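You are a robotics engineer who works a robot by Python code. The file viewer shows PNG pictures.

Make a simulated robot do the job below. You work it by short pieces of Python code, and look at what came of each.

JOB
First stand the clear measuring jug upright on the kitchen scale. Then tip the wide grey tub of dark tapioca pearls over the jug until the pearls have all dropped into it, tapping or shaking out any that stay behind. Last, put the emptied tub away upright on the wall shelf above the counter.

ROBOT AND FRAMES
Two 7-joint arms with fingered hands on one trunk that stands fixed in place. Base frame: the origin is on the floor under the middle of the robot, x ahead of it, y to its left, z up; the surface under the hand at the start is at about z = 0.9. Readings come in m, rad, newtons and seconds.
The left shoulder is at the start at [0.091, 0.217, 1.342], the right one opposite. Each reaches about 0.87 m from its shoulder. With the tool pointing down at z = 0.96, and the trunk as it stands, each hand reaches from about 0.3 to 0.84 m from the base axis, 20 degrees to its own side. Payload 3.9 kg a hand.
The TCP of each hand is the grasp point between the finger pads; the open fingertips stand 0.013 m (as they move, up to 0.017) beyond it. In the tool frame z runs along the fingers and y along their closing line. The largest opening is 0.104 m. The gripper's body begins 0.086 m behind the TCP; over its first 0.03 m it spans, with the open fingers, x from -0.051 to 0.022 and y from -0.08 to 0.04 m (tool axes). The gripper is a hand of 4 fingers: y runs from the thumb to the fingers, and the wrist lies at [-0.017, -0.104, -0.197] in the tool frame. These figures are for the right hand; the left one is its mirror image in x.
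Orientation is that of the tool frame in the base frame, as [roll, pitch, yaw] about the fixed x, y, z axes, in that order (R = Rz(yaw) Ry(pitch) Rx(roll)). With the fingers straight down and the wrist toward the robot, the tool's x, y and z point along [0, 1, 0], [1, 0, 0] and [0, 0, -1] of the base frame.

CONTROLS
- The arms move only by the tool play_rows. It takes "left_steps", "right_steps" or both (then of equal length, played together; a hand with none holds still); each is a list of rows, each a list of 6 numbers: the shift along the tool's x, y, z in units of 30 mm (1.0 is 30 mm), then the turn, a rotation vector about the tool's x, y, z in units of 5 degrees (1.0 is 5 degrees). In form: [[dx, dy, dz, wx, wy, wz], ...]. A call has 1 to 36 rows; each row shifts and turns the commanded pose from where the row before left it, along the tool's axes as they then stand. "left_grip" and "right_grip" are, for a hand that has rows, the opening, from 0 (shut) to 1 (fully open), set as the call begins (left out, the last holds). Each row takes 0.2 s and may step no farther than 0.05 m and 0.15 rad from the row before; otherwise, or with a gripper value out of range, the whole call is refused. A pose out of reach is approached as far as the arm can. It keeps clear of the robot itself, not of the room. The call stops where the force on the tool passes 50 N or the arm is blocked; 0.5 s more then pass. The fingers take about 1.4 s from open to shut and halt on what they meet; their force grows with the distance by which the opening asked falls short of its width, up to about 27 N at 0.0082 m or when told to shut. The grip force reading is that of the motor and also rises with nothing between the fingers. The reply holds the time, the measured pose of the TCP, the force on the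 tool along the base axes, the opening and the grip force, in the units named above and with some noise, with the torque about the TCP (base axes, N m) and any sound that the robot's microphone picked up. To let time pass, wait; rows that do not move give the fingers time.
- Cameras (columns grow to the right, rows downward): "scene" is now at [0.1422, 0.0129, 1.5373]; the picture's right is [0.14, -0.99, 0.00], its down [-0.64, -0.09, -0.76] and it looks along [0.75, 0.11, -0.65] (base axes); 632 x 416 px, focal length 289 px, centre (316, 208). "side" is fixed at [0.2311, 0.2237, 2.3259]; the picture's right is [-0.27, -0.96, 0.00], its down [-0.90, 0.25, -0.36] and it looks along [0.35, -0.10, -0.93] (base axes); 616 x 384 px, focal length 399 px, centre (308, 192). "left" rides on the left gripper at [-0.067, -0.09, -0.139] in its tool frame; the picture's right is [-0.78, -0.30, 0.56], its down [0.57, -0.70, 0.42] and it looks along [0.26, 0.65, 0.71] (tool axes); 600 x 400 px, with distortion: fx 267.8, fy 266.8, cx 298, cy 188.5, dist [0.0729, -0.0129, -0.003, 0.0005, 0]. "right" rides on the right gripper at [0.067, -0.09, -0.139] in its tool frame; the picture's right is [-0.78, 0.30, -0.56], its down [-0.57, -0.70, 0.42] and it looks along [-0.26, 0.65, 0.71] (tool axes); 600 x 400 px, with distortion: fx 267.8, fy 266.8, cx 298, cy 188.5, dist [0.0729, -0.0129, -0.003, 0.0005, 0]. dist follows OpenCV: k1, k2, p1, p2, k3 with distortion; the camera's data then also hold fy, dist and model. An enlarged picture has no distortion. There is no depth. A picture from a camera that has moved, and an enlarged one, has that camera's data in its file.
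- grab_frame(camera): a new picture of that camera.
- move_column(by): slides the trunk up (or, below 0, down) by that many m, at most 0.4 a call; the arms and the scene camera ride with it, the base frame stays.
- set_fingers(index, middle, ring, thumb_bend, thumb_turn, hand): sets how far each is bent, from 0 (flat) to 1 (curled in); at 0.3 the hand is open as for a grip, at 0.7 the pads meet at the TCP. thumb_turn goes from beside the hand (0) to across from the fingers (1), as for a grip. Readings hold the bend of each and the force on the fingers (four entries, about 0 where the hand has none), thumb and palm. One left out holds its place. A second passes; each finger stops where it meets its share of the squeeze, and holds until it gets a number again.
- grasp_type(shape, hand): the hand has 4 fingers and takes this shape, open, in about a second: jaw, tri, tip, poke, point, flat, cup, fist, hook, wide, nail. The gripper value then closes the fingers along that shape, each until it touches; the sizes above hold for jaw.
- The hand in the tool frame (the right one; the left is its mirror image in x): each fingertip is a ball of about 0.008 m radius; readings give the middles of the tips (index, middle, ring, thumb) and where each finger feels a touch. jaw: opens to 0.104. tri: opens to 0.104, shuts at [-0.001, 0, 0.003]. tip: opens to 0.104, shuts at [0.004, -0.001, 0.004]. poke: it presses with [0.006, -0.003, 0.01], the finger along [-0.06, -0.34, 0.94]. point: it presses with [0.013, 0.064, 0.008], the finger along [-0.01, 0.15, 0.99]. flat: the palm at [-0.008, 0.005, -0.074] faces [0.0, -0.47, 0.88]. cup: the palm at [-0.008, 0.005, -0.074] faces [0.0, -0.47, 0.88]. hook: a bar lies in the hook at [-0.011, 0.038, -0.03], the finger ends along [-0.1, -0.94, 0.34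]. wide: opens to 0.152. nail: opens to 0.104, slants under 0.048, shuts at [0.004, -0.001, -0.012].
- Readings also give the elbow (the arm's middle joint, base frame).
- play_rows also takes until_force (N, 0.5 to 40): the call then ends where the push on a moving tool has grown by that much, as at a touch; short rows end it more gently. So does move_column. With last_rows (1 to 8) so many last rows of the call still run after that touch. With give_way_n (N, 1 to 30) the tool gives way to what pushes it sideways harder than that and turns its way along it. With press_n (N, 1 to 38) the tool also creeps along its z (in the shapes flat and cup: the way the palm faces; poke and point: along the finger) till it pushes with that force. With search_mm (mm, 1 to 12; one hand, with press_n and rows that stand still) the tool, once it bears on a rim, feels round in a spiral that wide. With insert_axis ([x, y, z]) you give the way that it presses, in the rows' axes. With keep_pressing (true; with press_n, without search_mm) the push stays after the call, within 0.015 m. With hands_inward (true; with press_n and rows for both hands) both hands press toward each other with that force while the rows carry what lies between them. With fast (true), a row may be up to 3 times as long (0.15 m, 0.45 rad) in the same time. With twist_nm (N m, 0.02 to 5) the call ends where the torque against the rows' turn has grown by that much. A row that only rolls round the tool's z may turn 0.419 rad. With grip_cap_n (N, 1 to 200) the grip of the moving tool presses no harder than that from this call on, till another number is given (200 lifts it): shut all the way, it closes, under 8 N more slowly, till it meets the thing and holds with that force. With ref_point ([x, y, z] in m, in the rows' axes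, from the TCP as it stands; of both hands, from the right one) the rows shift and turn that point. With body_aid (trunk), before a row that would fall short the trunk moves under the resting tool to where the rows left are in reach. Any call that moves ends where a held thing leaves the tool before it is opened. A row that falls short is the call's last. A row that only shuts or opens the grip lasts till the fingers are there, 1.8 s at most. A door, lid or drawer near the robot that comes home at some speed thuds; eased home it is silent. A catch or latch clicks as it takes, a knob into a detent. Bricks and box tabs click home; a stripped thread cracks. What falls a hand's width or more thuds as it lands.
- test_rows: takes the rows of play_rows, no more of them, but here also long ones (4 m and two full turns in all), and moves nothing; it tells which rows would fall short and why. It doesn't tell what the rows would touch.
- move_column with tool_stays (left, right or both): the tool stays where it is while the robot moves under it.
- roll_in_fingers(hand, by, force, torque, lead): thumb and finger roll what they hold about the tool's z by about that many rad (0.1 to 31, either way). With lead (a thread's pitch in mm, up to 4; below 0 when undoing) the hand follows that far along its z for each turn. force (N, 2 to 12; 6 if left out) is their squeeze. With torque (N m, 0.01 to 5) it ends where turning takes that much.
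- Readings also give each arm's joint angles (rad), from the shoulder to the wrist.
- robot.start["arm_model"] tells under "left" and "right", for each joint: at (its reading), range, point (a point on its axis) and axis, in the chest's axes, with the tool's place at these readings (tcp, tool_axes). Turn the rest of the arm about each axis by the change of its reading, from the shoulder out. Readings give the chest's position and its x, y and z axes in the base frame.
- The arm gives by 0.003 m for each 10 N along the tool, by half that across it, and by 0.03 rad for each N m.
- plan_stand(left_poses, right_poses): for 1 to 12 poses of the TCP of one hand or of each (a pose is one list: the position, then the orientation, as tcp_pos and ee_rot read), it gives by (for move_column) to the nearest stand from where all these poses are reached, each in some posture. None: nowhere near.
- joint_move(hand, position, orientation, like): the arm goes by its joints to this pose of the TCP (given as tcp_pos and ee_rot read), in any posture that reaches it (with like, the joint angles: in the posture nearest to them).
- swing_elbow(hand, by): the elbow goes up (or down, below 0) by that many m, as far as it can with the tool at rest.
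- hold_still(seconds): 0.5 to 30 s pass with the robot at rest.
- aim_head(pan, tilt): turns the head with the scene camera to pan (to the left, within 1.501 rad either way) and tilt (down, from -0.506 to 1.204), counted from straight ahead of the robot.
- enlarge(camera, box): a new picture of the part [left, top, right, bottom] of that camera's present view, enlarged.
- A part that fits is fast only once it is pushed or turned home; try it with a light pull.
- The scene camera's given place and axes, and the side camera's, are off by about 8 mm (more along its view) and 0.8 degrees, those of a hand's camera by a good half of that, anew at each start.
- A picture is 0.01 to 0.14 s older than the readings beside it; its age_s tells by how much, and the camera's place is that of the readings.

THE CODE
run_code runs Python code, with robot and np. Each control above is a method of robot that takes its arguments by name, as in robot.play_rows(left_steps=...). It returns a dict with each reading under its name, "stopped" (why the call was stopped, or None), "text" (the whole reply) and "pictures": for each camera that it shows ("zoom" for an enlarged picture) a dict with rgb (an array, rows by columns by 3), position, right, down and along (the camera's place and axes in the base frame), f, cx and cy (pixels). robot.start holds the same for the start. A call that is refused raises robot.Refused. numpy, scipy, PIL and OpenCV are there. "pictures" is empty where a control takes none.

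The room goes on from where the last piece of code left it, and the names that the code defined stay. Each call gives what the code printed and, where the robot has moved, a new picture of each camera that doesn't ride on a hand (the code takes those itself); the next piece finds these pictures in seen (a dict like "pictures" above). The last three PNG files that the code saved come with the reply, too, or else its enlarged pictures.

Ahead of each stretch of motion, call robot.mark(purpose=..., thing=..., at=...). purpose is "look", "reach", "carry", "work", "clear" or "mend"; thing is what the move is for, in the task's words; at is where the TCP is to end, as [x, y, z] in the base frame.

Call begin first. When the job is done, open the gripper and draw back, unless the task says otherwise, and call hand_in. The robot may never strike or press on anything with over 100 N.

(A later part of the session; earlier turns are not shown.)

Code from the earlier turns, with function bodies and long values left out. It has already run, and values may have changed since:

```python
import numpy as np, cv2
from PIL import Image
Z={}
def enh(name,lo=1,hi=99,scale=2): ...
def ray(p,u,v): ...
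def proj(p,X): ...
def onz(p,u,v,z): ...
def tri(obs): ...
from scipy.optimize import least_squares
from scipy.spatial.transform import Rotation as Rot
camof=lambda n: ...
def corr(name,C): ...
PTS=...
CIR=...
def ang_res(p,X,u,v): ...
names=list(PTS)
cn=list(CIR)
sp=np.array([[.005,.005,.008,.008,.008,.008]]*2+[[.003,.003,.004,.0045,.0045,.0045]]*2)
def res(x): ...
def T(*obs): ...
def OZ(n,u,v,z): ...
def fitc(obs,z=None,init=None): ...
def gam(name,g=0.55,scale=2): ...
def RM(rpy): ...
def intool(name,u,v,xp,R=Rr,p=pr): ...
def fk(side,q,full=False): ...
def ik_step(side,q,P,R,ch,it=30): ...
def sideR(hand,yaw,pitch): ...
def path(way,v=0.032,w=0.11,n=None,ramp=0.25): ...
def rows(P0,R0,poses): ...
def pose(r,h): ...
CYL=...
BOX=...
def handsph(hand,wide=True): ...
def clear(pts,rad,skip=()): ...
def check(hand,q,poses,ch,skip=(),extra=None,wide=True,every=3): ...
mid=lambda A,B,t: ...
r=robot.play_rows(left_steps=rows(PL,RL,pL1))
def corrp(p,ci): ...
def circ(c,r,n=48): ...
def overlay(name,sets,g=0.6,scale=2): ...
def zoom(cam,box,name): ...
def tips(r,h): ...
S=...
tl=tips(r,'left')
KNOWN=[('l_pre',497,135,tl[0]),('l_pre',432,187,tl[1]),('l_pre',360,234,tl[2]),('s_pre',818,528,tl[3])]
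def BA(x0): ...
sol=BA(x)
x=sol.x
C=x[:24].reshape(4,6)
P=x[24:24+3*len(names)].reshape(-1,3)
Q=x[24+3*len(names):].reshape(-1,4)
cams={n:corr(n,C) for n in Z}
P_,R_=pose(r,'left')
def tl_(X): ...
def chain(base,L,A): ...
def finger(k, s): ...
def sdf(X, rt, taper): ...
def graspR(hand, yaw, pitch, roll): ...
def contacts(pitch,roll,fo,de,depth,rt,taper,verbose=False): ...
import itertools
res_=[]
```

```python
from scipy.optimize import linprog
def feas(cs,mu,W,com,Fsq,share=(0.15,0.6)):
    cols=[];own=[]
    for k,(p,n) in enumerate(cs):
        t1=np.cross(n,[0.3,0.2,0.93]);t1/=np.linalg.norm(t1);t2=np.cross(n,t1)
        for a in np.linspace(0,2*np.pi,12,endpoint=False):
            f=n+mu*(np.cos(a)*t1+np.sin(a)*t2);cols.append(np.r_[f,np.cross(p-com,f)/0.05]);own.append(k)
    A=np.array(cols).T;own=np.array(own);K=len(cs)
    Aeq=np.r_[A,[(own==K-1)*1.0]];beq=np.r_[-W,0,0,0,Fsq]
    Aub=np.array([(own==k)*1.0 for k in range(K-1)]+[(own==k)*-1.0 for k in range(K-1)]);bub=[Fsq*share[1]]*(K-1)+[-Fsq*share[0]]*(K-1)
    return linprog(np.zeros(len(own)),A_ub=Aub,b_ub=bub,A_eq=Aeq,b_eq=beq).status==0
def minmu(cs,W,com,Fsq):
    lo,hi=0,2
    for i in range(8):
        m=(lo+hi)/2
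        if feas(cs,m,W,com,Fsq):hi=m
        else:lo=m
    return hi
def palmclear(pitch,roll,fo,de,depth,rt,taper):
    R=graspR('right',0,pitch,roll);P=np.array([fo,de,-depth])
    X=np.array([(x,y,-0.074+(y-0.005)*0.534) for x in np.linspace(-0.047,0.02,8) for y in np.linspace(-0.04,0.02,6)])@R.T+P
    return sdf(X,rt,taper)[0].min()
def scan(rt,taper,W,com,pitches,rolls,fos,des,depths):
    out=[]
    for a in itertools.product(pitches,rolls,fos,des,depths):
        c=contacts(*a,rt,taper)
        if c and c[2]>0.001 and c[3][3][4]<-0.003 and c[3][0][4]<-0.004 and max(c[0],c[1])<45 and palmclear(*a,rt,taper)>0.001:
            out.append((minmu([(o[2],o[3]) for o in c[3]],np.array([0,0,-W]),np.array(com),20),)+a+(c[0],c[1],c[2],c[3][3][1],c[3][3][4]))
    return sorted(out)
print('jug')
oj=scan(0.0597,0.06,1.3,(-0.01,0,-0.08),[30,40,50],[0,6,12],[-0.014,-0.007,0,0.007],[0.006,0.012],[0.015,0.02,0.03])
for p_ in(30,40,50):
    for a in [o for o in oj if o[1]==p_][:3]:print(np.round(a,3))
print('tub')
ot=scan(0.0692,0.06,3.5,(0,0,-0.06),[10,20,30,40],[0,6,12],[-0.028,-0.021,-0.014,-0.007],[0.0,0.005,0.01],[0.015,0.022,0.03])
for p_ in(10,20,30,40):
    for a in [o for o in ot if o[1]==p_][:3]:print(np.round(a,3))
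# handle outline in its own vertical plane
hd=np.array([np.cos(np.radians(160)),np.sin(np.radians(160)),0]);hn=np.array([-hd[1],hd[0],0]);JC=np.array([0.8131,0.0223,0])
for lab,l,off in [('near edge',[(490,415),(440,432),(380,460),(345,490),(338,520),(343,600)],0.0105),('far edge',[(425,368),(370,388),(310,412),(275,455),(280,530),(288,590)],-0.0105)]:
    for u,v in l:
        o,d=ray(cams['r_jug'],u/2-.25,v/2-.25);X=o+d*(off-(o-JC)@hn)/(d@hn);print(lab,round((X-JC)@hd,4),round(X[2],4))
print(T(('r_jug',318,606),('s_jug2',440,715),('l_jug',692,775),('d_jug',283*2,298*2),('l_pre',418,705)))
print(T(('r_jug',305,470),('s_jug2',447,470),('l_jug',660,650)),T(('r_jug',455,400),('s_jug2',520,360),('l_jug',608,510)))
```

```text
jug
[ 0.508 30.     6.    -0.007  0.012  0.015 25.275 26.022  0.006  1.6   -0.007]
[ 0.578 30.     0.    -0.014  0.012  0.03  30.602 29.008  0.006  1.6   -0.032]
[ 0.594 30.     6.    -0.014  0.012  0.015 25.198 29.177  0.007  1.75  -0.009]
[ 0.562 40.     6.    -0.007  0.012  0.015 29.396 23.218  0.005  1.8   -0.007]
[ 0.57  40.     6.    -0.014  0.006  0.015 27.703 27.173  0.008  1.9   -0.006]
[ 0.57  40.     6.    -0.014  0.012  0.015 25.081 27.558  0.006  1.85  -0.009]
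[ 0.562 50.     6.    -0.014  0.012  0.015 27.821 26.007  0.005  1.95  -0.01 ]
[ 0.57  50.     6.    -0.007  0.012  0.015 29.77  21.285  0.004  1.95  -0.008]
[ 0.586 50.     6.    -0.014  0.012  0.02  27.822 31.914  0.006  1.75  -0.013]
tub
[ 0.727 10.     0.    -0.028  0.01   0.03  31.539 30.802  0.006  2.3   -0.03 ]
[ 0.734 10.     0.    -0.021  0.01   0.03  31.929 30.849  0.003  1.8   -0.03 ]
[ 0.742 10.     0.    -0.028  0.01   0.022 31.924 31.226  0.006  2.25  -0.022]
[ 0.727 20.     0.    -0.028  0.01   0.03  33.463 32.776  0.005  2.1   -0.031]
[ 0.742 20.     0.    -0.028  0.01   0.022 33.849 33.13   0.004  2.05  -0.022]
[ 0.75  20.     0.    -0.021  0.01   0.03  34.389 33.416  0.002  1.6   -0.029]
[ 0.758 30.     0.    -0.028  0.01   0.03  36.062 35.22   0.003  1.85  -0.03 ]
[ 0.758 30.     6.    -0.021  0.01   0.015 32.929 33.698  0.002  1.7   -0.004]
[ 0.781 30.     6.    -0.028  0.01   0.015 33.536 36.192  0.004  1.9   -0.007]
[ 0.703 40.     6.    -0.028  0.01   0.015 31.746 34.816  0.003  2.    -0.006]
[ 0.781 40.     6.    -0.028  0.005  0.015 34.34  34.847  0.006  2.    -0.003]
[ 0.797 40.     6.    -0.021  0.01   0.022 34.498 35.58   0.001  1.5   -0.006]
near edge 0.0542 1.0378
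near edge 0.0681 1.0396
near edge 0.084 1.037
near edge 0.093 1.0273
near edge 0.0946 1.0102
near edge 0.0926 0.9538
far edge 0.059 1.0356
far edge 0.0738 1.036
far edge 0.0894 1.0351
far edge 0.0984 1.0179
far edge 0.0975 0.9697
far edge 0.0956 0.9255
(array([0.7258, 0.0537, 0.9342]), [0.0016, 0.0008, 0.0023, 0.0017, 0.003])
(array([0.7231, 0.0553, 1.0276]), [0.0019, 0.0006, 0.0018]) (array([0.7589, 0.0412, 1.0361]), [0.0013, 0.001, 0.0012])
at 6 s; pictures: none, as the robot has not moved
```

```python
CYL.update({'jug':(0.8131,0.0223,0.06,1.045),'handle':(0.74,0.049,0.024,1.041),'tub':(0.7657,-0.2097,0.0692,0.984),'jigger':(0.646,0.101,0.022,0.989),'shaker':(0.775,0.2,0.045,1.09),
 'glassA':(0.795,-0.369,0.045,1.034),'glassB':(0.655,-0.38,0.045,1.034),'bowl':(0.4455,-0.059,0.06,0.954)})
BOX['counter']=([0.305,-1,0.5],[0.96,0.58,0.900]);BOX['shelf']=([0.698,-0.68,1.297],[0.96,0.515,1.331]);BOX['scale']=([0.326,0.049,0.9],[0.546,0.216,0.918])
def handsph(hand,s=1.0):
    S=[]
    for k in range(4):
        X,rr,t=finger(k,s);S+=[(*X[i],rr[i]+0.001) for i in range(0,61,10)]
    for x in(0.0,-0.028):
        for y,z in[(0.005,-0.098),(-0.025,-0.115)]:S.append((x,y,z,0.023))
    S+=[(-0.017,-0.06,-0.14,0.038),(-0.017,-0.104,-0.197,0.055),(0.067,-0.09,-0.147,0.022)]
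    S=np.array(S)
    if hand=='left':S[:,0]*=-1
    return S
def armsph(hand,q,ch):
    _,_,pts,axs=fk(hand,q,True);pts=pts+ch
    a=axs[4];w5=pts[4]+a*((pts[5]-pts[4])@a);off=w5-pts[5]
    A=[(*(pts[4]+(w5-pts[4])*t),0.042) for t in np.linspace(0,1,6)]+[(*(pts[5]+off*1.35),0.038),(*pts[3],0.07)]
    return np.array(A),pts
def check(hand,q,poses,ch,skip=(),extra=None,s=1.0,every=3,show=0.05):
    S=handsph(hand,s)
    if extra is not None:S=np.r_[S,extra]
    worst={}
    for i,(P,R) in enumerate(poses):
        q,e=ik_step(hand,q,P,R,ch);A,pts=armsph(hand,q,ch)
        c=clear(np.r_[S[:,:3]@R.T+P,A[:,:3]],np.r_[S[:,3],A[:,3]],skip)
        for k,v in c.items():
            if v<worst.get(k,(9,))[0]:worst[k]=(round(float(v),3),i)
        if i%every==0 or i==len(poses)-1 or e>0.002:print(i,P.round(3),'q',q.round(2),'elb',pts[3].round(2),'wr',pts[5].round(2),'err %.4f'%e)
    print({k:v for k,v in worst.items() if v[0]<show})
    return q
def u_(deg):return np.array([np.cos(np.radians(deg)),np.sin(np.radians(deg)),0])
up=np.array([0,0,1.])
RH=sideR('left',-20,30);GH=JC+0.0875*u_(160)+1.022*up
PL,RL=pose(r,'left');chest=np.array(r['chest position'])
pA=path([(PL,RL),(np.array([0.733,0.046,1.064]),mid(RL,RH,0.65)),(GH,RH)],v=0.016,w=0.07)
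qg=check('left',r['left_joint angles'],pA,chest,skip=('handle',),s=1.2,every=2)
SC=np.array([0.458,0.133,0])
for yw in(-55,-65):
    RS=sideR('left',yw,30);GS=SC-0.0875*u_(yw)+1.040*up
    pC=path([(GH,RH),(GH+[-0.008,-0.003,0.05],RH),(np.array([0.66,0.06,1.135]),mid(RH,RS,0.1)),(np.array([0.50,0.14,1.125]),mid(RH,RS,0.7)),(GS+0.02*up,RS),(GS,RS)],v=0.03)
    q=check('left',qg,pC,chest,skip=('jug','handle'),s=2)
    print(robot.test_rows(left_steps=rows(PL,RL,pA[1::2]+pC))['text'])
```

```text
0 [0.764 0.028 1.083] q [ 1.1   0.53 -1.21  1.35  0.31 -1.18  2.39] elb [0.35 0.29 1.23] wr [0.59 0.04 1.22] err 0.0000
2 [0.749 0.035 1.08 ] q [ 1.03  0.54 -1.19  1.43  0.18 -1.24  2.52] elb [0.34 0.3  1.21] wr [0.56 0.04 1.21] err 0.0000
4 [0.736 0.043 1.07 ] q [ 0.94  0.52 -1.17  1.46  0.02 -1.29  2.66] elb [0.33 0.3  1.19] wr [0.54 0.03 1.18] err 0.0000
6 [0.732 0.049 1.054] q [ 0.87  0.47 -1.16  1.4  -0.14 -1.31  2.8 ] elb [0.32 0.29 1.17] wr [0.53 0.02 1.15] err 0.0000
8 [0.731 0.052 1.026] q [ 0.81  0.4  -1.15  1.29 -0.27 -1.3   2.92] elb [0.3  0.28 1.15] wr [0.53 0.02 1.11] err 0.0000
9 [0.731 0.052 1.022] q [ 0.79  0.38 -1.13  1.27 -0.3  -1.29  2.92] elb [0.3  0.27 1.14] wr [0.53 0.02 1.11] err 0.0000
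{'jug': (0.01, 0), 'jigger': (0.023, 9), 'shaker': (0.045, 9), 'bowl': (0.042, 9), 'shelf': (0.042, 0)}
0 [0.731 0.052 1.025] q [ 0.78  0.37 -1.11  1.28 -0.32 -1.29  2.9 ] elb [0.3  0.27 1.14] wr [0.53 0.01 1.11] err 0.0000
3 [0.724 0.049 1.067] q [ 0.76  0.37 -1.01  1.39 -0.33 -1.36  2.78] elb [0.3  0.28 1.14] wr [0.52 0.01 1.15] err 0.0000
6 [0.668 0.058 1.134] q [ 0.66  0.45 -0.91  1.76 -0.34 -1.51  2.59] elb [0.27 0.31 1.12] wr [0.46 0.03 1.22] err 0.0000
9 [0.59  0.088 1.133] q [ 0.4   0.64 -0.85  2.13 -0.37 -1.43  2.49] elb [0.2  0.37 1.11] wr [0.38 0.09 1.22] err 0.0000
12 [0.508 0.135 1.126] q [ 0.01  0.95 -0.68  2.44 -0.34 -1.12  2.44] elb [0.1  0.45 1.14] wr [0.31 0.18 1.21] err 0.0000
14 [0.455 0.17  1.11 ] q [-0.39  1.13 -0.45  2.51 -0.41 -0.79  2.51] elb [0.01 0.48 1.19] wr [0.26 0.24 1.19] err 0.0112
15 [0.43  0.188 1.095] q [-0.62  1.13 -0.3   2.51 -0.5  -0.59  2.54] elb [-0.04  0.47  1.22] wr [0.24 0.27 1.18] err 0.0007
18 [0.408 0.205 1.052] q [-0.76  0.98 -0.25  2.41 -0.61 -0.35  2.49] elb [-0.08  0.44  1.2 ] wr [0.22 0.29 1.14] err 0.0000
20 [0.408 0.205 1.04 ] q [-0.76  0.92 -0.27  2.37 -0.62 -0.32  2.45] elb [-0.09  0.43  1.19] wr [0.22 0.29 1.12] err 0.0000
{'jigger': (0.025, 0), 'bowl': (0.045, 0), 'lwall': (0.012, 14)}
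left hand would fall short: row 20 (row 20: joint 4 at its end (1 is at the shoulder); short by 0.024 m and 0.035 rad; another posture of the arm reaches the last pose; with body_aid the robot looks for a place from which the rows are in reach)
left fingertips at the last pose, as now bent (base frame): [[0.47, 0.256, 1.059], [0.465, 0.267, 1.036], [0.455, 0.279, 1.015], [0.33, 0.166, 1.045]]
0 [0.731 0.052 1.025] q [ 0.78  0.37 -1.11  1.28 -0.32 -1.29  2.9 ] elb [0.3  0.27 1.14] wr [0.53 0.01 1.11] err 0.0000
3 [0.724 0.049 1.067] q [ 0.76  0.37 -1.01  1.39 -0.33 -1.36  2.78] elb [0.3  0.27 1.14] wr [0.52 0.01 1.15] err 0.0000
6 [0.669 0.058 1.133] q [ 0.65  0.46 -0.9   1.76 -0.33 -1.49  2.59] elb [0.27 0.31 1.12] wr [0.46 0.03 1.22] err 0.0000
9 [0.591 0.087 1.133] q [ 0.39  0.67 -0.84  2.14 -0.34 -1.37  2.47] elb [0.2  0.38 1.11] wr [0.38 0.1  1.22] err 0.0000
12 [0.51  0.133 1.126] q [-0.01  1.02 -0.63  2.44 -0.25 -0.97  2.41] elb [0.09 0.46 1.16] wr [0.31 0.2  1.21] err 0.0000
15 [0.44  0.193 1.095] q [-0.62  1.19 -0.19  2.45 -0.29 -0.37  2.4 ] elb [-0.03  0.48  1.23] wr [0.26 0.3  1.18] err 0.0000
18 [0.421 0.212 1.052] q [-0.71  1.09 -0.18  2.34 -0.33 -0.16  2.31] elb [-0.06  0.47  1.22] wr [0.25 0.33 1.14] err 0.0000
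20 [0.421 0.212 1.04 ] q [-0.7   1.05 -0.21  2.31 -0.33 -0.15  2.27] elb [-0.06  0.46  1.21] wr [0.25 0.33 1.12] err 0.0000
{'jigger': (0.025, 0), 'bowl': (0.044, 0), 'kettleh': (0.048, 15), 'lwall': (0.004, 14)}
every row is in reach
left fingertips at the last pose, as now bent (base frame): [[0.491, 0.251, 1.059], [0.488, 0.263, 1.036], [0.48, 0.277, 1.015], [0.338, 0.187, 1.046]]
at 6 s; pictures: scene, side
```

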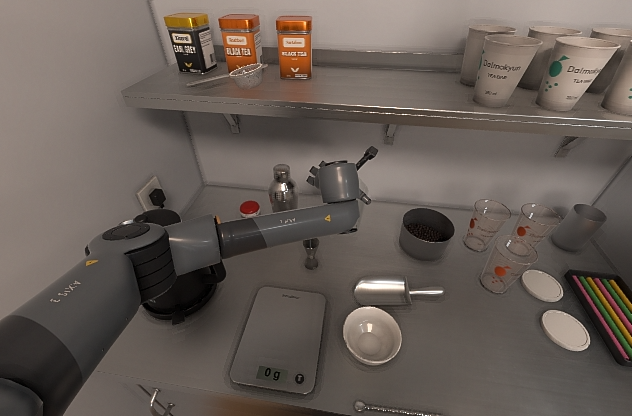

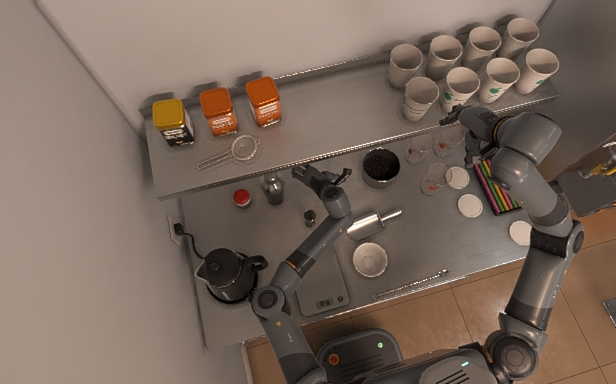

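```python
def jugsph(R,P,jc):
    X=np.r_[circ((jc[0],jc[1],0.905),0.046,12),circ((jc[0],jc[1],1.04),0.056,12)]
    return np.c_[(X-P)@R,np.full(len(X),0.005)]
JS=jugsph(RH,GH,JC)
for dz,yw in[(0.07,-40),(0.07,-48),(0.1,-35),(0.1,-45)]:
    print('---',dz,yw)
    RS=sideR('left',yw,30);GS=SC-0.0875*u_(yw)+1.040*up
    pC=path([(GH+dz*up,RH),(np.array([0.64,0.02,1.10]),RH),(np.array([0.50,0.07,1.085]),mid(RH,RS,0.4)),(GS+[0.004,-0.008,0.022],RS),(GS,RS)],v=0.03)
    q=check('left',qg,pC,chest+dz*up,skip=('jug','handle'),s=2,extra=JS,every=4)
    print(robot.plan_stand(left_poses=[[*GS,*Rot.from_matrix(RS).as_euler('xyz')]])['text'])
```

```text
--- 0.07 -40
0 [0.728 0.05  1.092] q [ 0.78  0.37 -1.11  1.28 -0.32 -1.29  2.91] elb [0.3  0.27 1.21] wr [0.52 0.01 1.18] err 0.0000
4 [0.657 0.021 1.1  ] q [ 0.62  0.33 -1.08  1.5  -0.47 -1.46  2.84] elb [0.26 0.27 1.17] wr [ 0.45 -0.02  1.18] err 0.0000
8 [0.542 0.047 1.091] q [ 0.31  0.49 -1.1   1.9  -0.67 -1.5   2.77] elb [0.18 0.33 1.14] wr [0.34 0.03 1.18] err 0.0000
12 [0.442 0.12  1.078] q [-0.06  0.91 -1.06  2.24 -0.84 -1.23  2.86] elb [0.07 0.43 1.19] wr [0.24 0.14 1.16] err 0.0000
16 [0.393 0.185 1.054] q [-0.54  1.01 -0.67  2.25 -1.08 -0.79  3.  ] elb [-0.04  0.45  1.25] wr [0.19 0.22 1.14] err 0.0001
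18 [0.391 0.189 1.04 ] q [-0.6   0.93 -0.62  2.19 -1.14 -0.71  3.  ] elb [-0.06  0.43  1.24] wr [0.19 0.22 1.12] err 0.0000
{'jigger': (0.022, 9), 'bowl': (0.035, 11), 'scoop': (0.019, 10), 'counter': (0.018, 18), 'lwall': (0.02, 14), 'scale': (0.0, 18)}
by: 0.0
--- 0.07 -48
0 [0.728 0.05  1.092] q [ 0.78  0.37 -1.11  1.28 -0.32 -1.29  2.91] elb [0.3  0.27 1.21] wr [0.52 0.01 1.18] err 0.0000
4 [0.657 0.021 1.1  ] q [ 0.62  0.33 -1.08  1.5  -0.47 -1.46  2.84] elb [0.26 0.27 1.17] wr [ 0.45 -0.02  1.18] err 0.0000
8 [0.541 0.047 1.091] q [ 0.3   0.52 -1.1   1.92 -0.66 -1.47  2.76] elb [0.18 0.34 1.15] wr [0.33 0.03 1.18] err 0.0000
12 [0.446 0.124 1.078] q [-0.06  1.   -1.02  2.25 -0.82 -1.09  2.88] elb [0.07 0.45 1.21] wr [0.24 0.16 1.16] err 0.0000
16 [0.401 0.194 1.054] q [-0.62  1.   -0.5   2.21 -1.09 -0.52  3.  ] elb [-0.05  0.45  1.25] wr [0.2  0.26 1.14] err 0.0000
18 [0.399 0.198 1.04 ] q [-0.67  0.89 -0.44  2.15 -1.15 -0.42  2.98] elb [-0.07  0.43  1.24] wr [0.2  0.26 1.12] err 0.0000
{'jigger': (0.025, 8), 'bowl': (0.031, 11), 'scoop': (0.017, 10), 'counter': (0.018, 18), 'lwall': (0.011, 13), 'scale': (0.0, 18)}
by: 0.0
--- 0.1 -35
0 [0.728 0.05  1.121] q [ 0.78  0.37 -1.12  1.28 -0.32 -1.29  2.91] elb [0.3  0.27 1.24] wr [0.52 0.01 1.2 ] err 0.0000
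4 [0.659 0.022 1.103] q [ 0.61  0.31 -1.1   1.43 -0.49 -1.41  2.89] elb [0.26 0.27 1.2 ] wr [ 0.46 -0.02  1.19] err 0.0000
8 [0.545 0.047 1.09 ] q [ 0.3   0.46 -1.12  1.8  -0.7  -1.47  2.84] elb [0.17 0.32 1.17] wr [0.34 0.02 1.17] err 0.0000
12 [0.441 0.117 1.078] q [-0.05  0.82 -1.1   2.13 -0.9  -1.28  2.92] elb [0.07 0.42 1.21] wr [0.23 0.12 1.16] err 0.0000
16 [0.388 0.179 1.054] q [-0.55  0.86 -0.72  2.14 -1.17 -0.84  3.  ] elb [-0.05  0.42  1.25] wr [0.18 0.2  1.14] err 0.0007
18 [0.386 0.183 1.04 ] q [-0.62  0.75 -0.64  2.09 -1.25 -0.73  3.  ] elb [-0.08  0.4   1.24] wr [0.18 0.2  1.12] err 0.0002
{'jigger': (0.019, 9), 'bowl': (0.038, 11), 'scoop': (0.02, 10), 'counter': (0.018, 18), 'lwall': (0.045, 14), 'scale': (0.0, 18)}
by: 0.0
--- 0.1 -45
0 [0.728 0.051 1.121] q [ 0.78  0.37 -1.12  1.28 -0.32 -1.29  2.91] elb [0.3  0.27 1.24] wr [0.52 0.01 1.2 ] err 0.0000
4 [0.666 0.023 1.105] q [ 0.62  0.31 -1.09  1.41 -0.48 -1.4   2.89] elb [0.26 0.27 1.2 ] wr [ 0.46 -0.01  1.19] err 0.0000
8 [0.556 0.041 1.091] q [ 0.32  0.46 -1.11  1.78 -0.68 -1.44  2.83] elb [0.18 0.32 1.17] wr [0.35 0.02 1.17] err 0.0000
12 [0.46  0.105 1.08 ] q [-0.    0.83 -1.08  2.11 -0.85 -1.18  2.88] elb [0.08 0.42 1.21] wr [0.25 0.12 1.16] err 0.0000
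16 [0.401 0.186 1.063] q [-0.59  0.92 -0.57  2.15 -1.15 -0.57  3.  ] elb [-0.06  0.43  1.26] wr [0.2  0.24 1.15] err 0.0001
19 [0.396 0.195 1.04 ] q [-0.69  0.72 -0.43  2.06 -1.29 -0.38  3.  ] elb [-0.09  0.39  1.24] wr [0.2  0.25 1.12] err 0.0000
{'jigger': (0.024, 8), 'bowl': (0.033, 12), 'scoop': (0.019, 10), 'counter': (0.018, 19), 'lwall': (0.03, 14), 'scale': (0.0, 19)}
by: 0.0
at 6 s; pictures: scene, side
```

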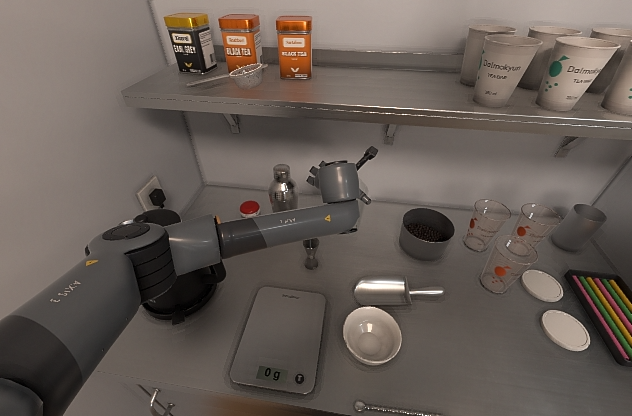

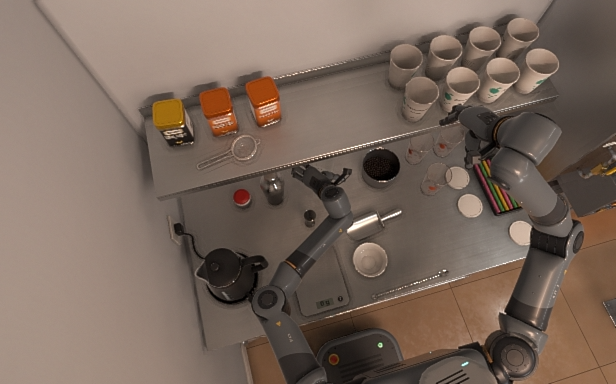

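```python
RH=sideR('left',-20,35);GH=JC+0.086*u_(160)+1.0245*up
PL,RL=pose(r,'left')
pA=path([(PL,RL),(np.array([0.734,0.046,1.066]),mid(RL,RH,0.65)),(GH,RH)],v=0.016,w=0.07)
qg=check('left',r['left_joint angles'],pA,chest,skip=('handle',),s=1.2,every=20)
robot.mark(purpose='reach',thing='clear measuring jug',at=[float(a) for a in GH])
r=robot.play_rows(left_steps=rows(PL,RL,pA),left_grip=0.55)
def show(r,h):
    print('t',r['time'],'stopped',r['stopped'])
    for k in('tcp_pos','ee_rot','ft_force','torque','width','gripper_force','bend','finger forces','fingertips','joint angles','elbow'):print(' ',k,r[h+'_'+k])
    for k in r:
        if 'touch' in k or 'sound' in k or 'hear' in k:print(' ',k,r[k])
    print('  chest',r['chest position'])
show(r,'left');print(GH)
hl=np.array([JC+a*u_(160)+b*up+s_*0.0105*u_(70) for s_ in(-1,1) for a,b in[(0.06,1.037),(0.07,1.037),(0.08,1.037),(0.0907,1.0317),(0.096,1.019),(0.096,1.0),(0.095,0.98),(0.0945,0.96),(0.094,0.93)]])
S=[(circ((0.8131,0.0223,1.0443),0.0597),(0,255,0)),(hl,(0,255,255)),(tips(r,'left'),(255,0,0))]
zoom('left',[180,100,420,380],'l_g');overlay('l_g',S)
zoom('side',[280,160,370,235],'d_g');overlay('d_g',S)
```

```text
0 [0.764 0.028 1.083] q [ 1.1   0.53 -1.21  1.35  0.31 -1.18  2.39] elb [0.35 0.29 1.23] wr [0.59 0.04 1.22] err 0.0000
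8 [0.732 0.052 1.024] q [ 0.84  0.39 -1.15  1.29 -0.18 -1.33  2.84] elb [0.31 0.27 1.15] wr [0.54 0.01 1.12] err 0.0000
{'jug': (0.011, 0), 'jigger': (0.032, 8), 'shaker': (0.045, 8), 'shelf': (0.042, 0)}
t 7.9 stopped None
  tcp_pos [0.731, 0.0511, 1.0245]
  ee_rot [-3.139, 0.962, 2.796]
  ft_force [-0.8, -0.1, -0.4]
  torque [0.04, 0.01, 0.04]
  width 0.0861
  gripper_force 0.0
  bend [0.38, 0.38, 0.38, 0.37, 0.98]
  finger forces [0.0, 0.0, 0.0, 0.1, 0.1, 0.0]
  fingertips [[-0.0113, 0.0498, 0.0044], [0.0111, 0.0492, 0.004], [0.0332, 0.0503, 0.0001], [-0.0009, -0.0516, 0.0026]]
  joint angles [0.826, 0.377, -1.122, 1.292, -0.202, -1.332, 2.826]
  elbow [0.3085, 0.2708, 1.148]
  chest [0.0008, 0.0002, 1.3219]
[0.7323 0.0517 1.0245]
at 8 s; pictures: scene, side, l_g.png, d_g.png
```

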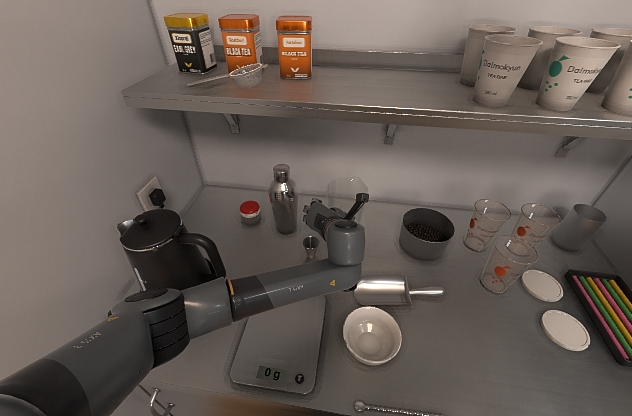

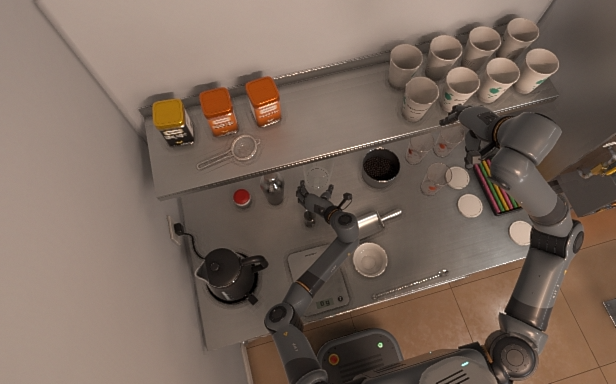

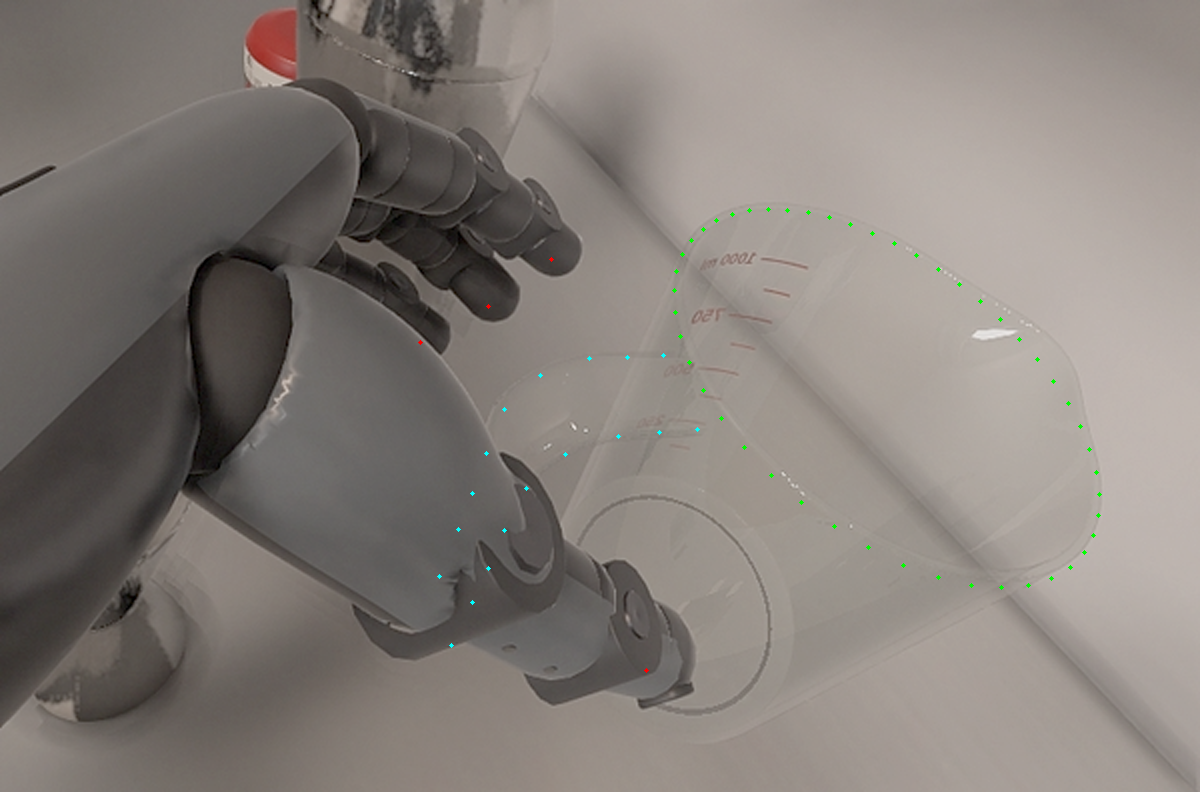

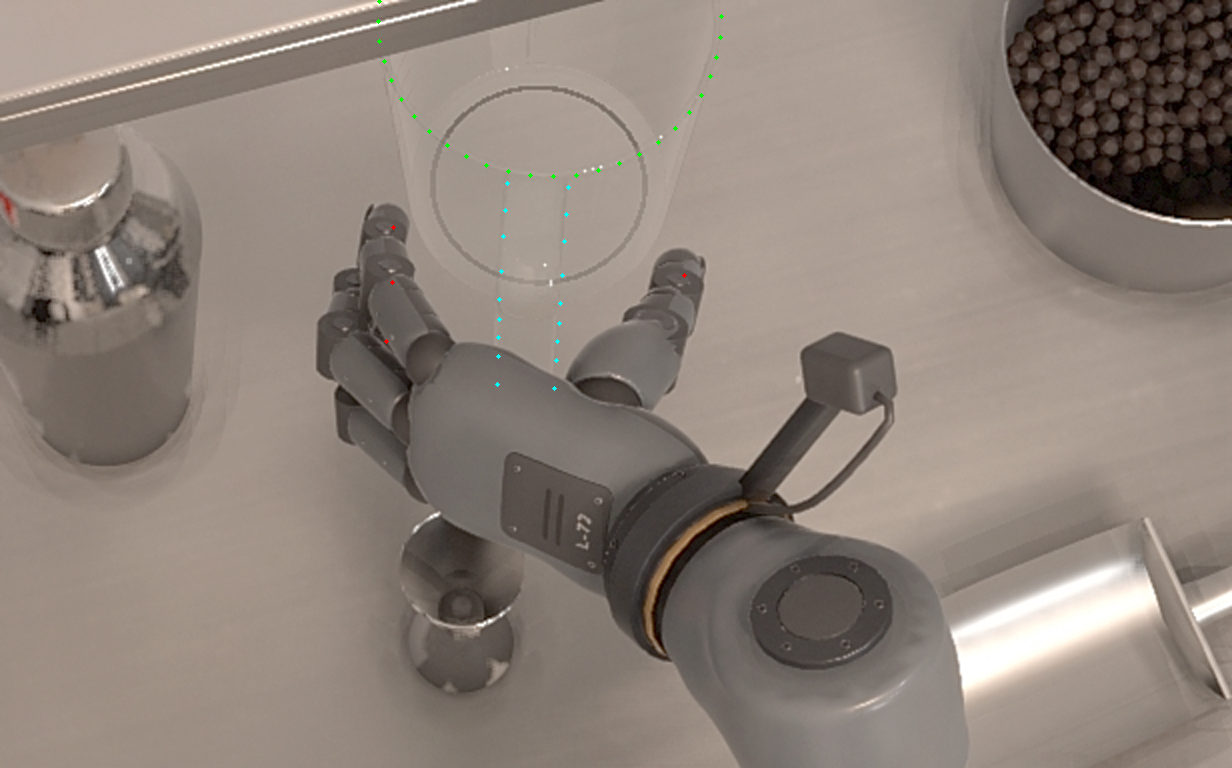

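```python
r=robot.play_rows(left_steps=[[0.0]*6],left_grip=0.0)
print(r['text'][:1500])
S=[(circ((0.8131,0.0223,1.0443),0.0597),(0,255,0)),(circ((0.8123,0.0226,0.9003),0.0404),(0,255,0)),(hl,(0,255,255)),(tips(r,'left'),(255,0,0))]
zoom('left',[180,100,420,380],'l_g2');overlay('l_g2',S)
zoom('side',[280,160,370,235],'d_g2');overlay('d_g2',S)
```

```text
time: 11.0
left_tcp_pos: [0.731, 0.0514, 1.0245]
left_ee_rot: [-3.139, 0.962, 2.796]
left_ft_force: [0.6, -1.4, -0.1]
left_mean force: [0.04, -0.06, 0.04]
left_torque: [0.04, 0.04, 0.06]
left_width: 0.0126
left_gripper_force: 27.1
left_shape: wide
left_bend: [0.67, 0.69, 0.68, 0.62, 1.0]
left_finger forces: [2.9, 1.2, 2.1, 0.1, 5.1, 0.0]
left_fingertips: [[-0.0082, 0.0121, 0.004], [0.0114, 0.0091, 0.0039], [0.0301, 0.0101, 0.0007], [-0.0005, -0.0199, 0.0031]]
left_touch: [[-0.0099, 0.0073, 0.0034], [0.014, 0.0059, -0.0007], [0.0277, 0.0057, 0.0041], [-0.0014, -0.0166, -0.0046]]
left_joint angles: [0.826, 0.377, -1.122, 1.292, -0.202, -1.332, 2.826]
left_elbow: [0.3085, 0.2708, 1.148]
right_tcp_pos: [0.5537, -0.2216, 1.5232]
right_ee_rot: [3.141, 0.0, 1.571]
right_ft_force: [-1.2, 0.1, 0.4]
right_mean force: [0.02, 0.03, -0.07]
right_torque: [-0.03, 0.0, -0.01]
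right_width: 0.1037
right_gripper_force: 0.0
right_shape: jaw
right_bend: [0.3, 0.3, 0.3, 0.3, 0.98]
right_finger forces: [0.0, 0.0, 0.0, 0.1, 0.0, 0.0]
right_fingertips: [[0.012, 0.0587, 0.0032], [-0.012, 0.0594, 0.0043], [-0.0354, 0.0604, -0.0007], [0.0003, -0.061, 0.0015]]
right_joint angles: [1.634, 1.082, -0.522, 1.618, 1.342, -2.011, 0.77]
right_elbow: [0.307, -0.3896, 1.4373]
left joints allow a turn about the tool's z of: [2.618, -1.222]
trunk travel left (down, up): [-0.775, 0.165]
chest position: [0.0008, 0.0002, 1.3219]
chest axes: [[1.0, 0.0, -0.0002], [0.0, 1.0, 0.0001], [0.0002, -0.0001, 1.0]]
head pan, ti
at 11 s; pictures: scene, side, l_g2.png, d_g2.png
```

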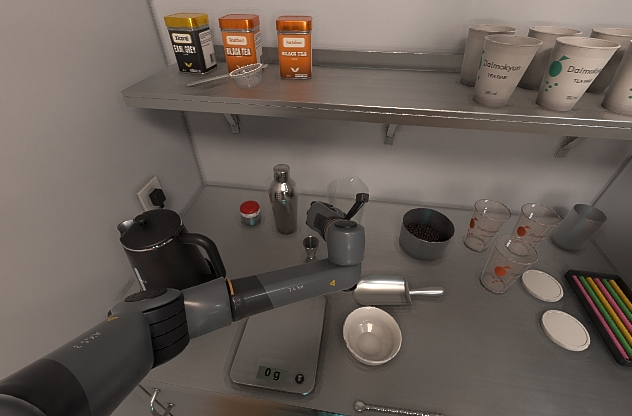

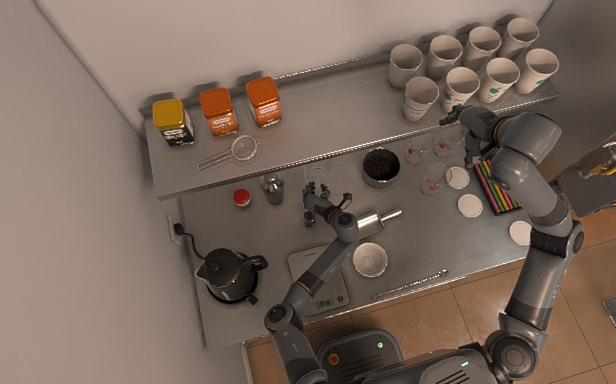

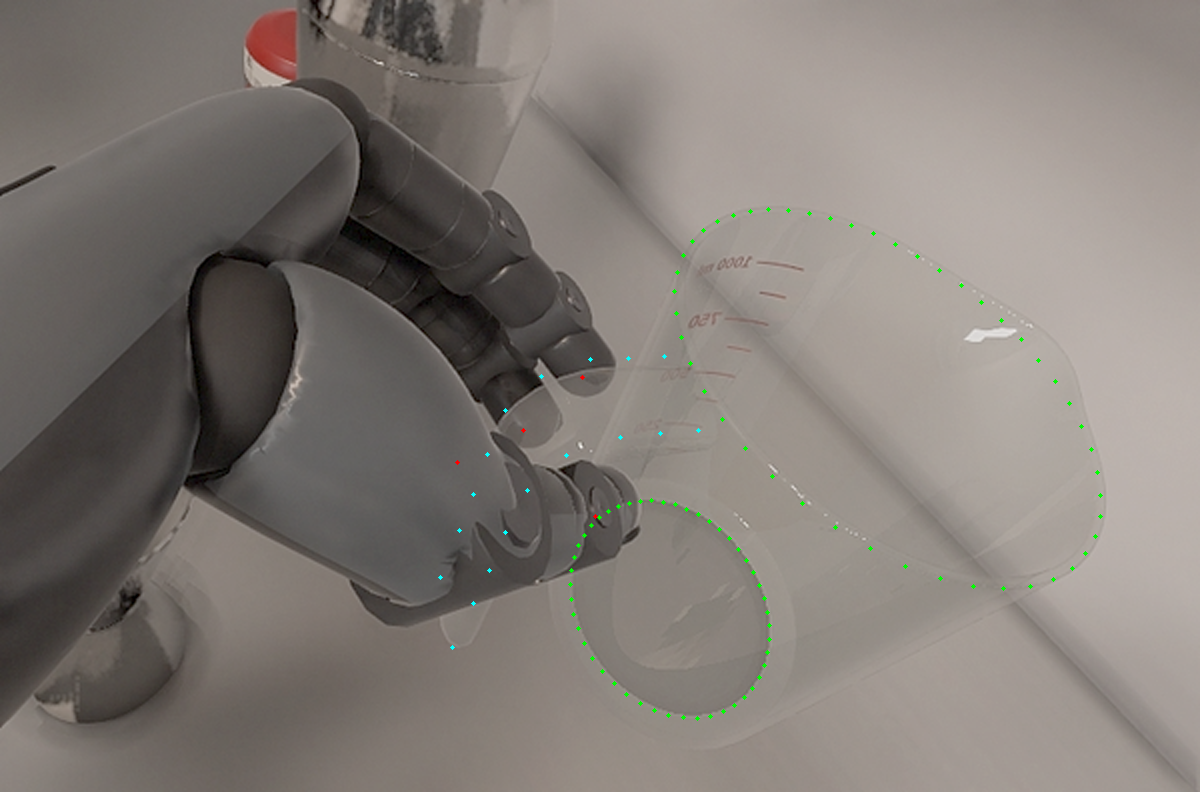

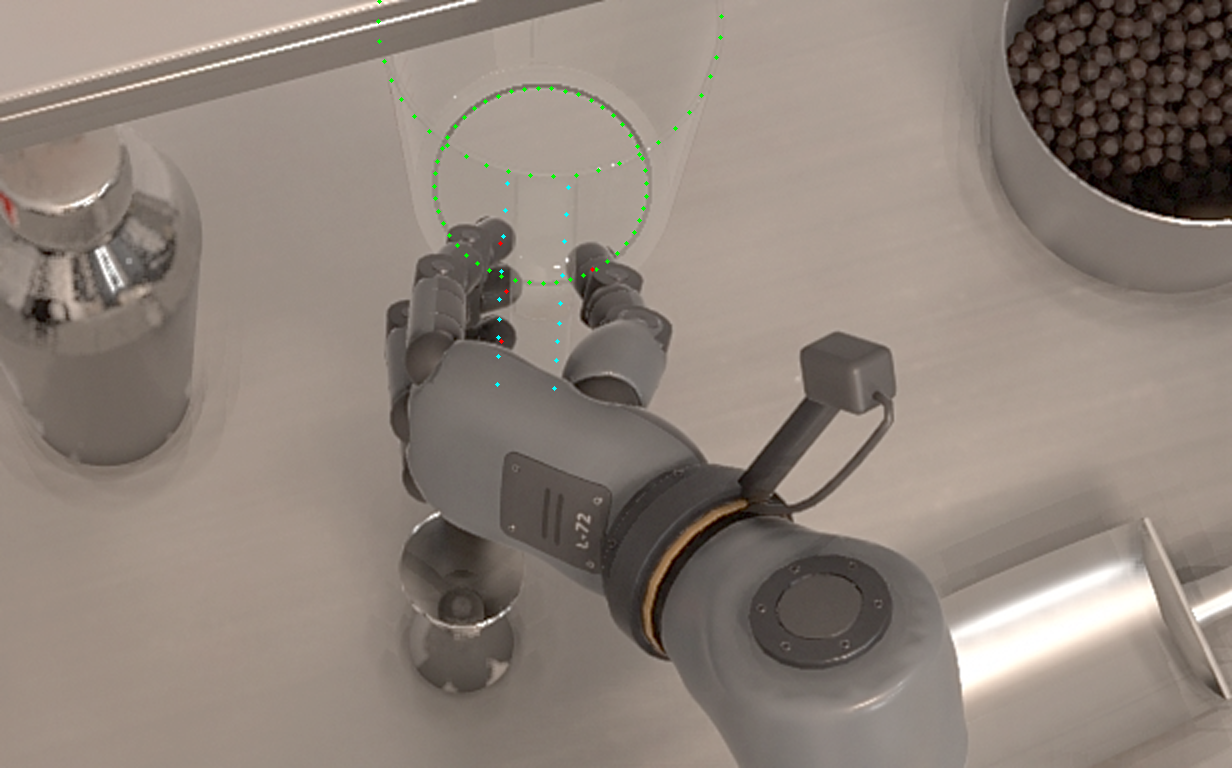

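```python
r=robot.hold_still(seconds=0.5)
show(r,'left');print(r['left_mean force'])
```

```text
t 11.5 stopped None
  tcp_pos [0.731, 0.0508, 1.0244]
  ee_rot [3.141, 0.962, 2.794]
  ft_force [-0.7, 0.4, 0.1]
  torque [0.02, 0.0, -0.03]
  width 0.0056
  gripper_force 27.5
  bend [0.73, 0.71, 0.72, 0.68, 1.0]
  finger forces [0.8, 0.1, 0.0, 0.1, 0.2, 0.0]
  fingertips [[-0.007, 0.0002, -0.0005], [0.0109, 0.0062, 0.002], [0.0294, 0.004, -0.0016], [0.0015, 0.0013, -0.0034]]
  joint angles [0.826, 0.377, -1.124, 1.292, -0.202, -1.332, 2.826]
  elbow [0.3085, 0.2708, 1.148]
  left_touch [[-0.0071, 0.0076, -0.0192], None, None, None]
  chest [0.0009, -0.0001, 1.3219]
[0.21, -0.12, 0.06]
at 12 s; pictures: scene, side
```

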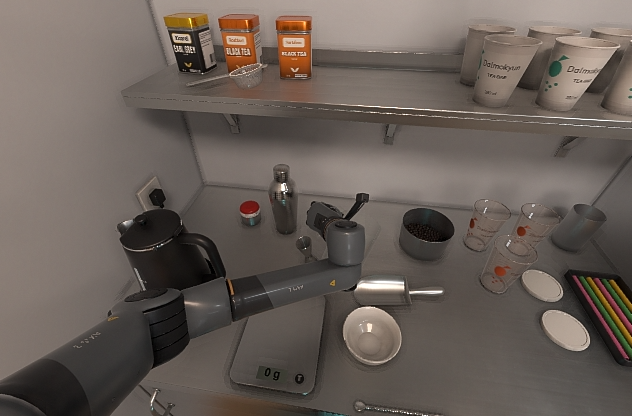

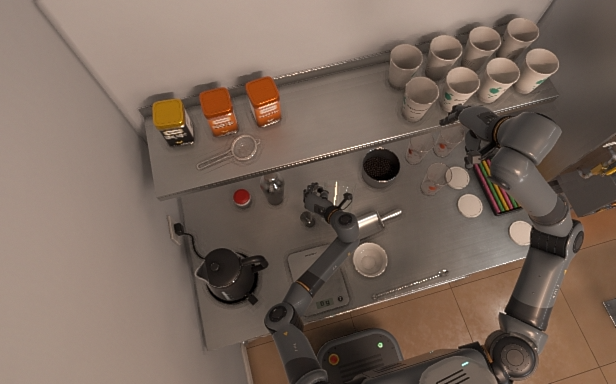

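```python
print(r['text'][-600:])
zoom('left',[100,60,560,400],'l_m');gam('l_m',0.6)
zoom('side',[280,160,390,245],'d_m');gam('d_m',0.8)
zoom('scene',[270,170,410,290],'s_m');gam('s_m',0.7)
```

```text
, 0.0, 0.0]
right_width: 0.1037
right_gripper_force: 0.0
right_shape: jaw
right_bend: [0.3, 0.3, 0.3, 0.3, 0.98]
right_finger forces: [0.0, 0.1, 0.1, 0.0, 0.0, 0.0]
right_fingertips: [[0.012, 0.0587, 0.0032], [-0.012, 0.0594, 0.0043], [-0.0354, 0.0604, -0.0007], [0.0003, -0.061, 0.0015]]
right_joint angles: [1.634, 1.082, -0.522, 1.618, 1.342, -2.011, 0.77]
right_elbow: [0.307, -0.3896, 1.4373]
trunk travel left (down, up): [-0.775, 0.165]
chest position: [0.0009, -0.0001, 1.3219]
chest axes: [[1.0, -0.0001, -0.0003], [0.0001, 1.0, 0.0004], [0.0003, -0.0004, 1.0]]
head pan, tilt: [0.14, 0.705]
at 12 s; pictures: l_m.png, d_m.png, s_m.png
```

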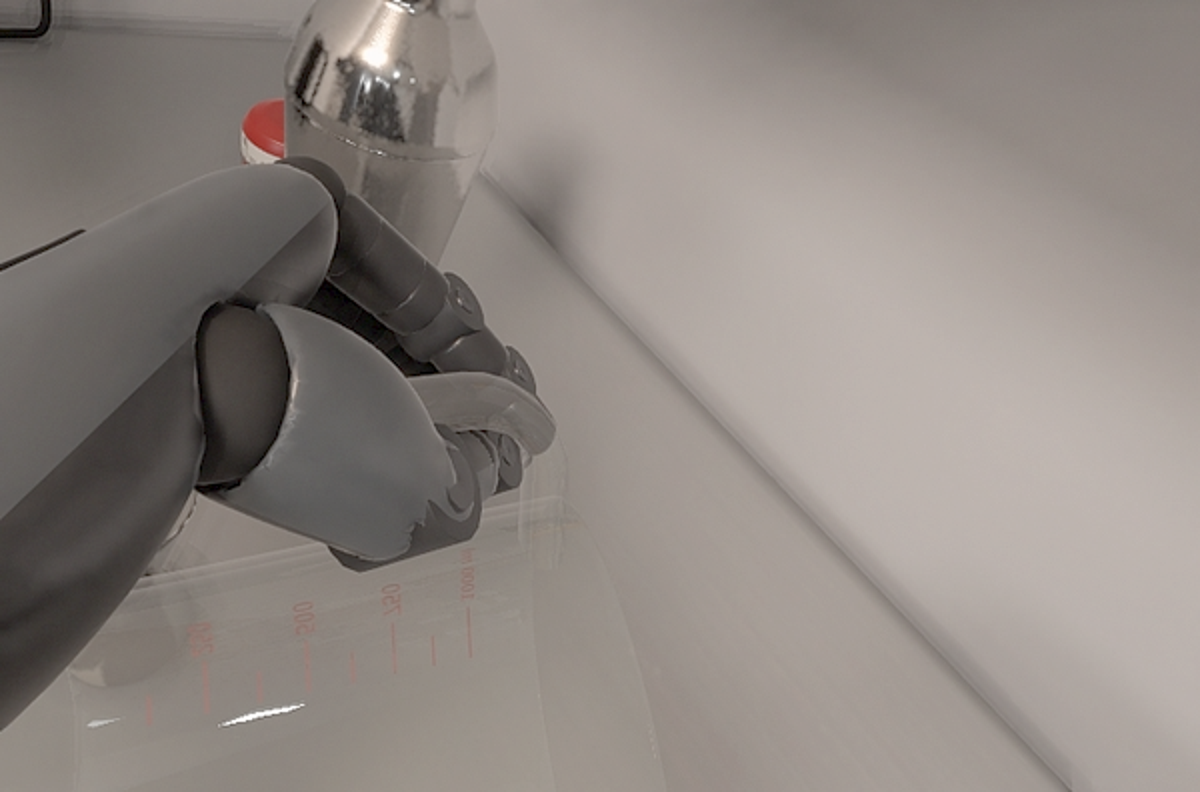

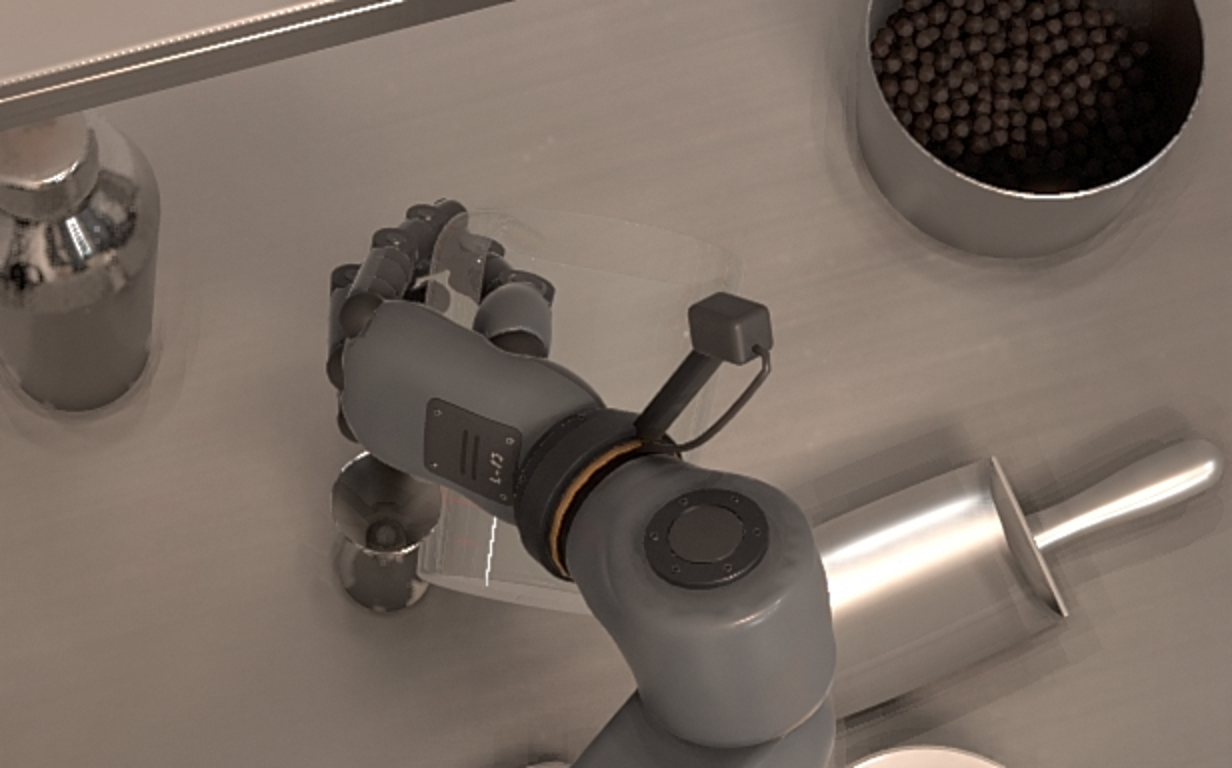

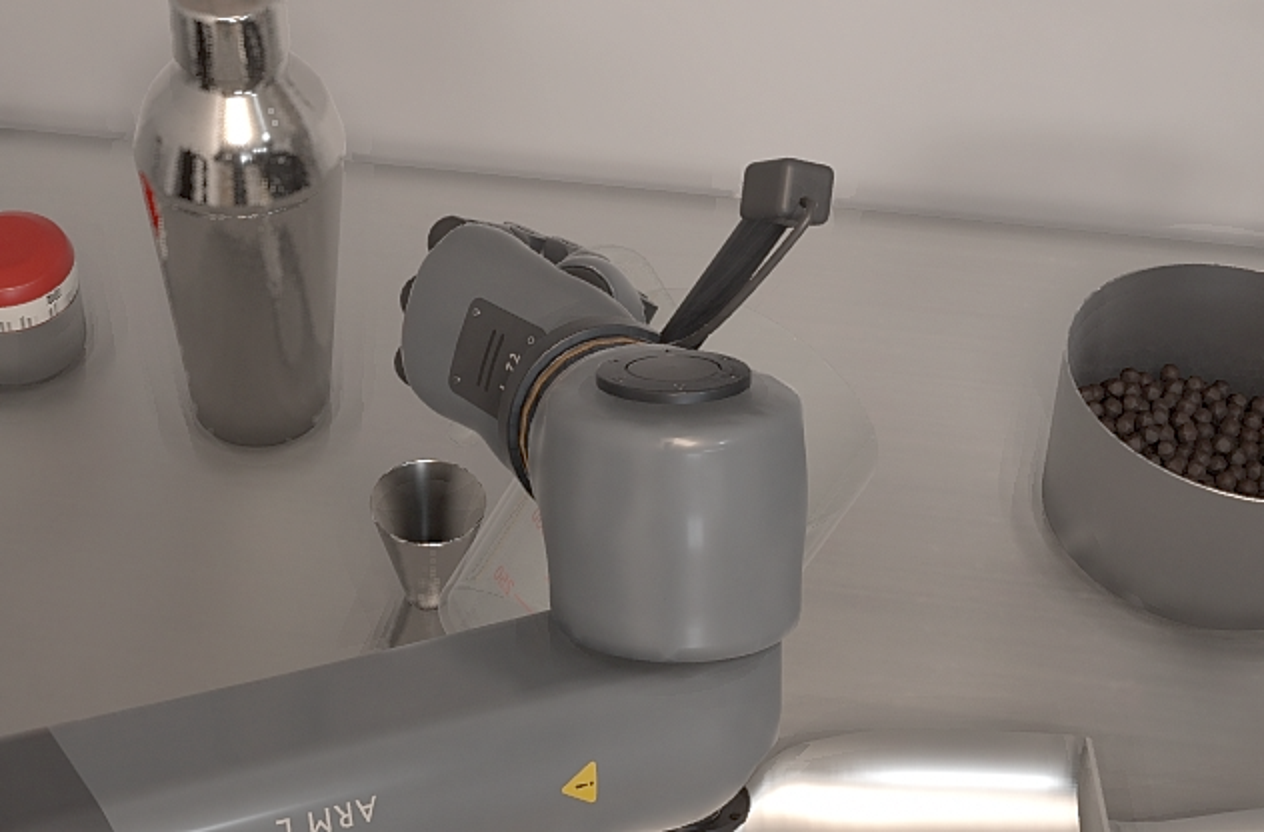

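```python
g=robot.grab_frame(camera='left');show(g,'left') if 'left_tcp_pos' in g else print(g.keys())
Image.fromarray((255*(g['pictures']['left']['rgb']/255.)**0.6).astype(np.uint8)).resize((1200,800),Image.BICUBIC).save('l2.png')
zoom('right',[0,130,160,280],'r_m');gam('r_m',0.8)
zoom('side',[295,180,365,240],'d_m2');enh('d_m2',5,99)
```

```text
dict_keys(['stopped', 'text', 'taken', 'pictures'])
at 12 s; pictures: l2.png, r_m.png, d_m2.png
```

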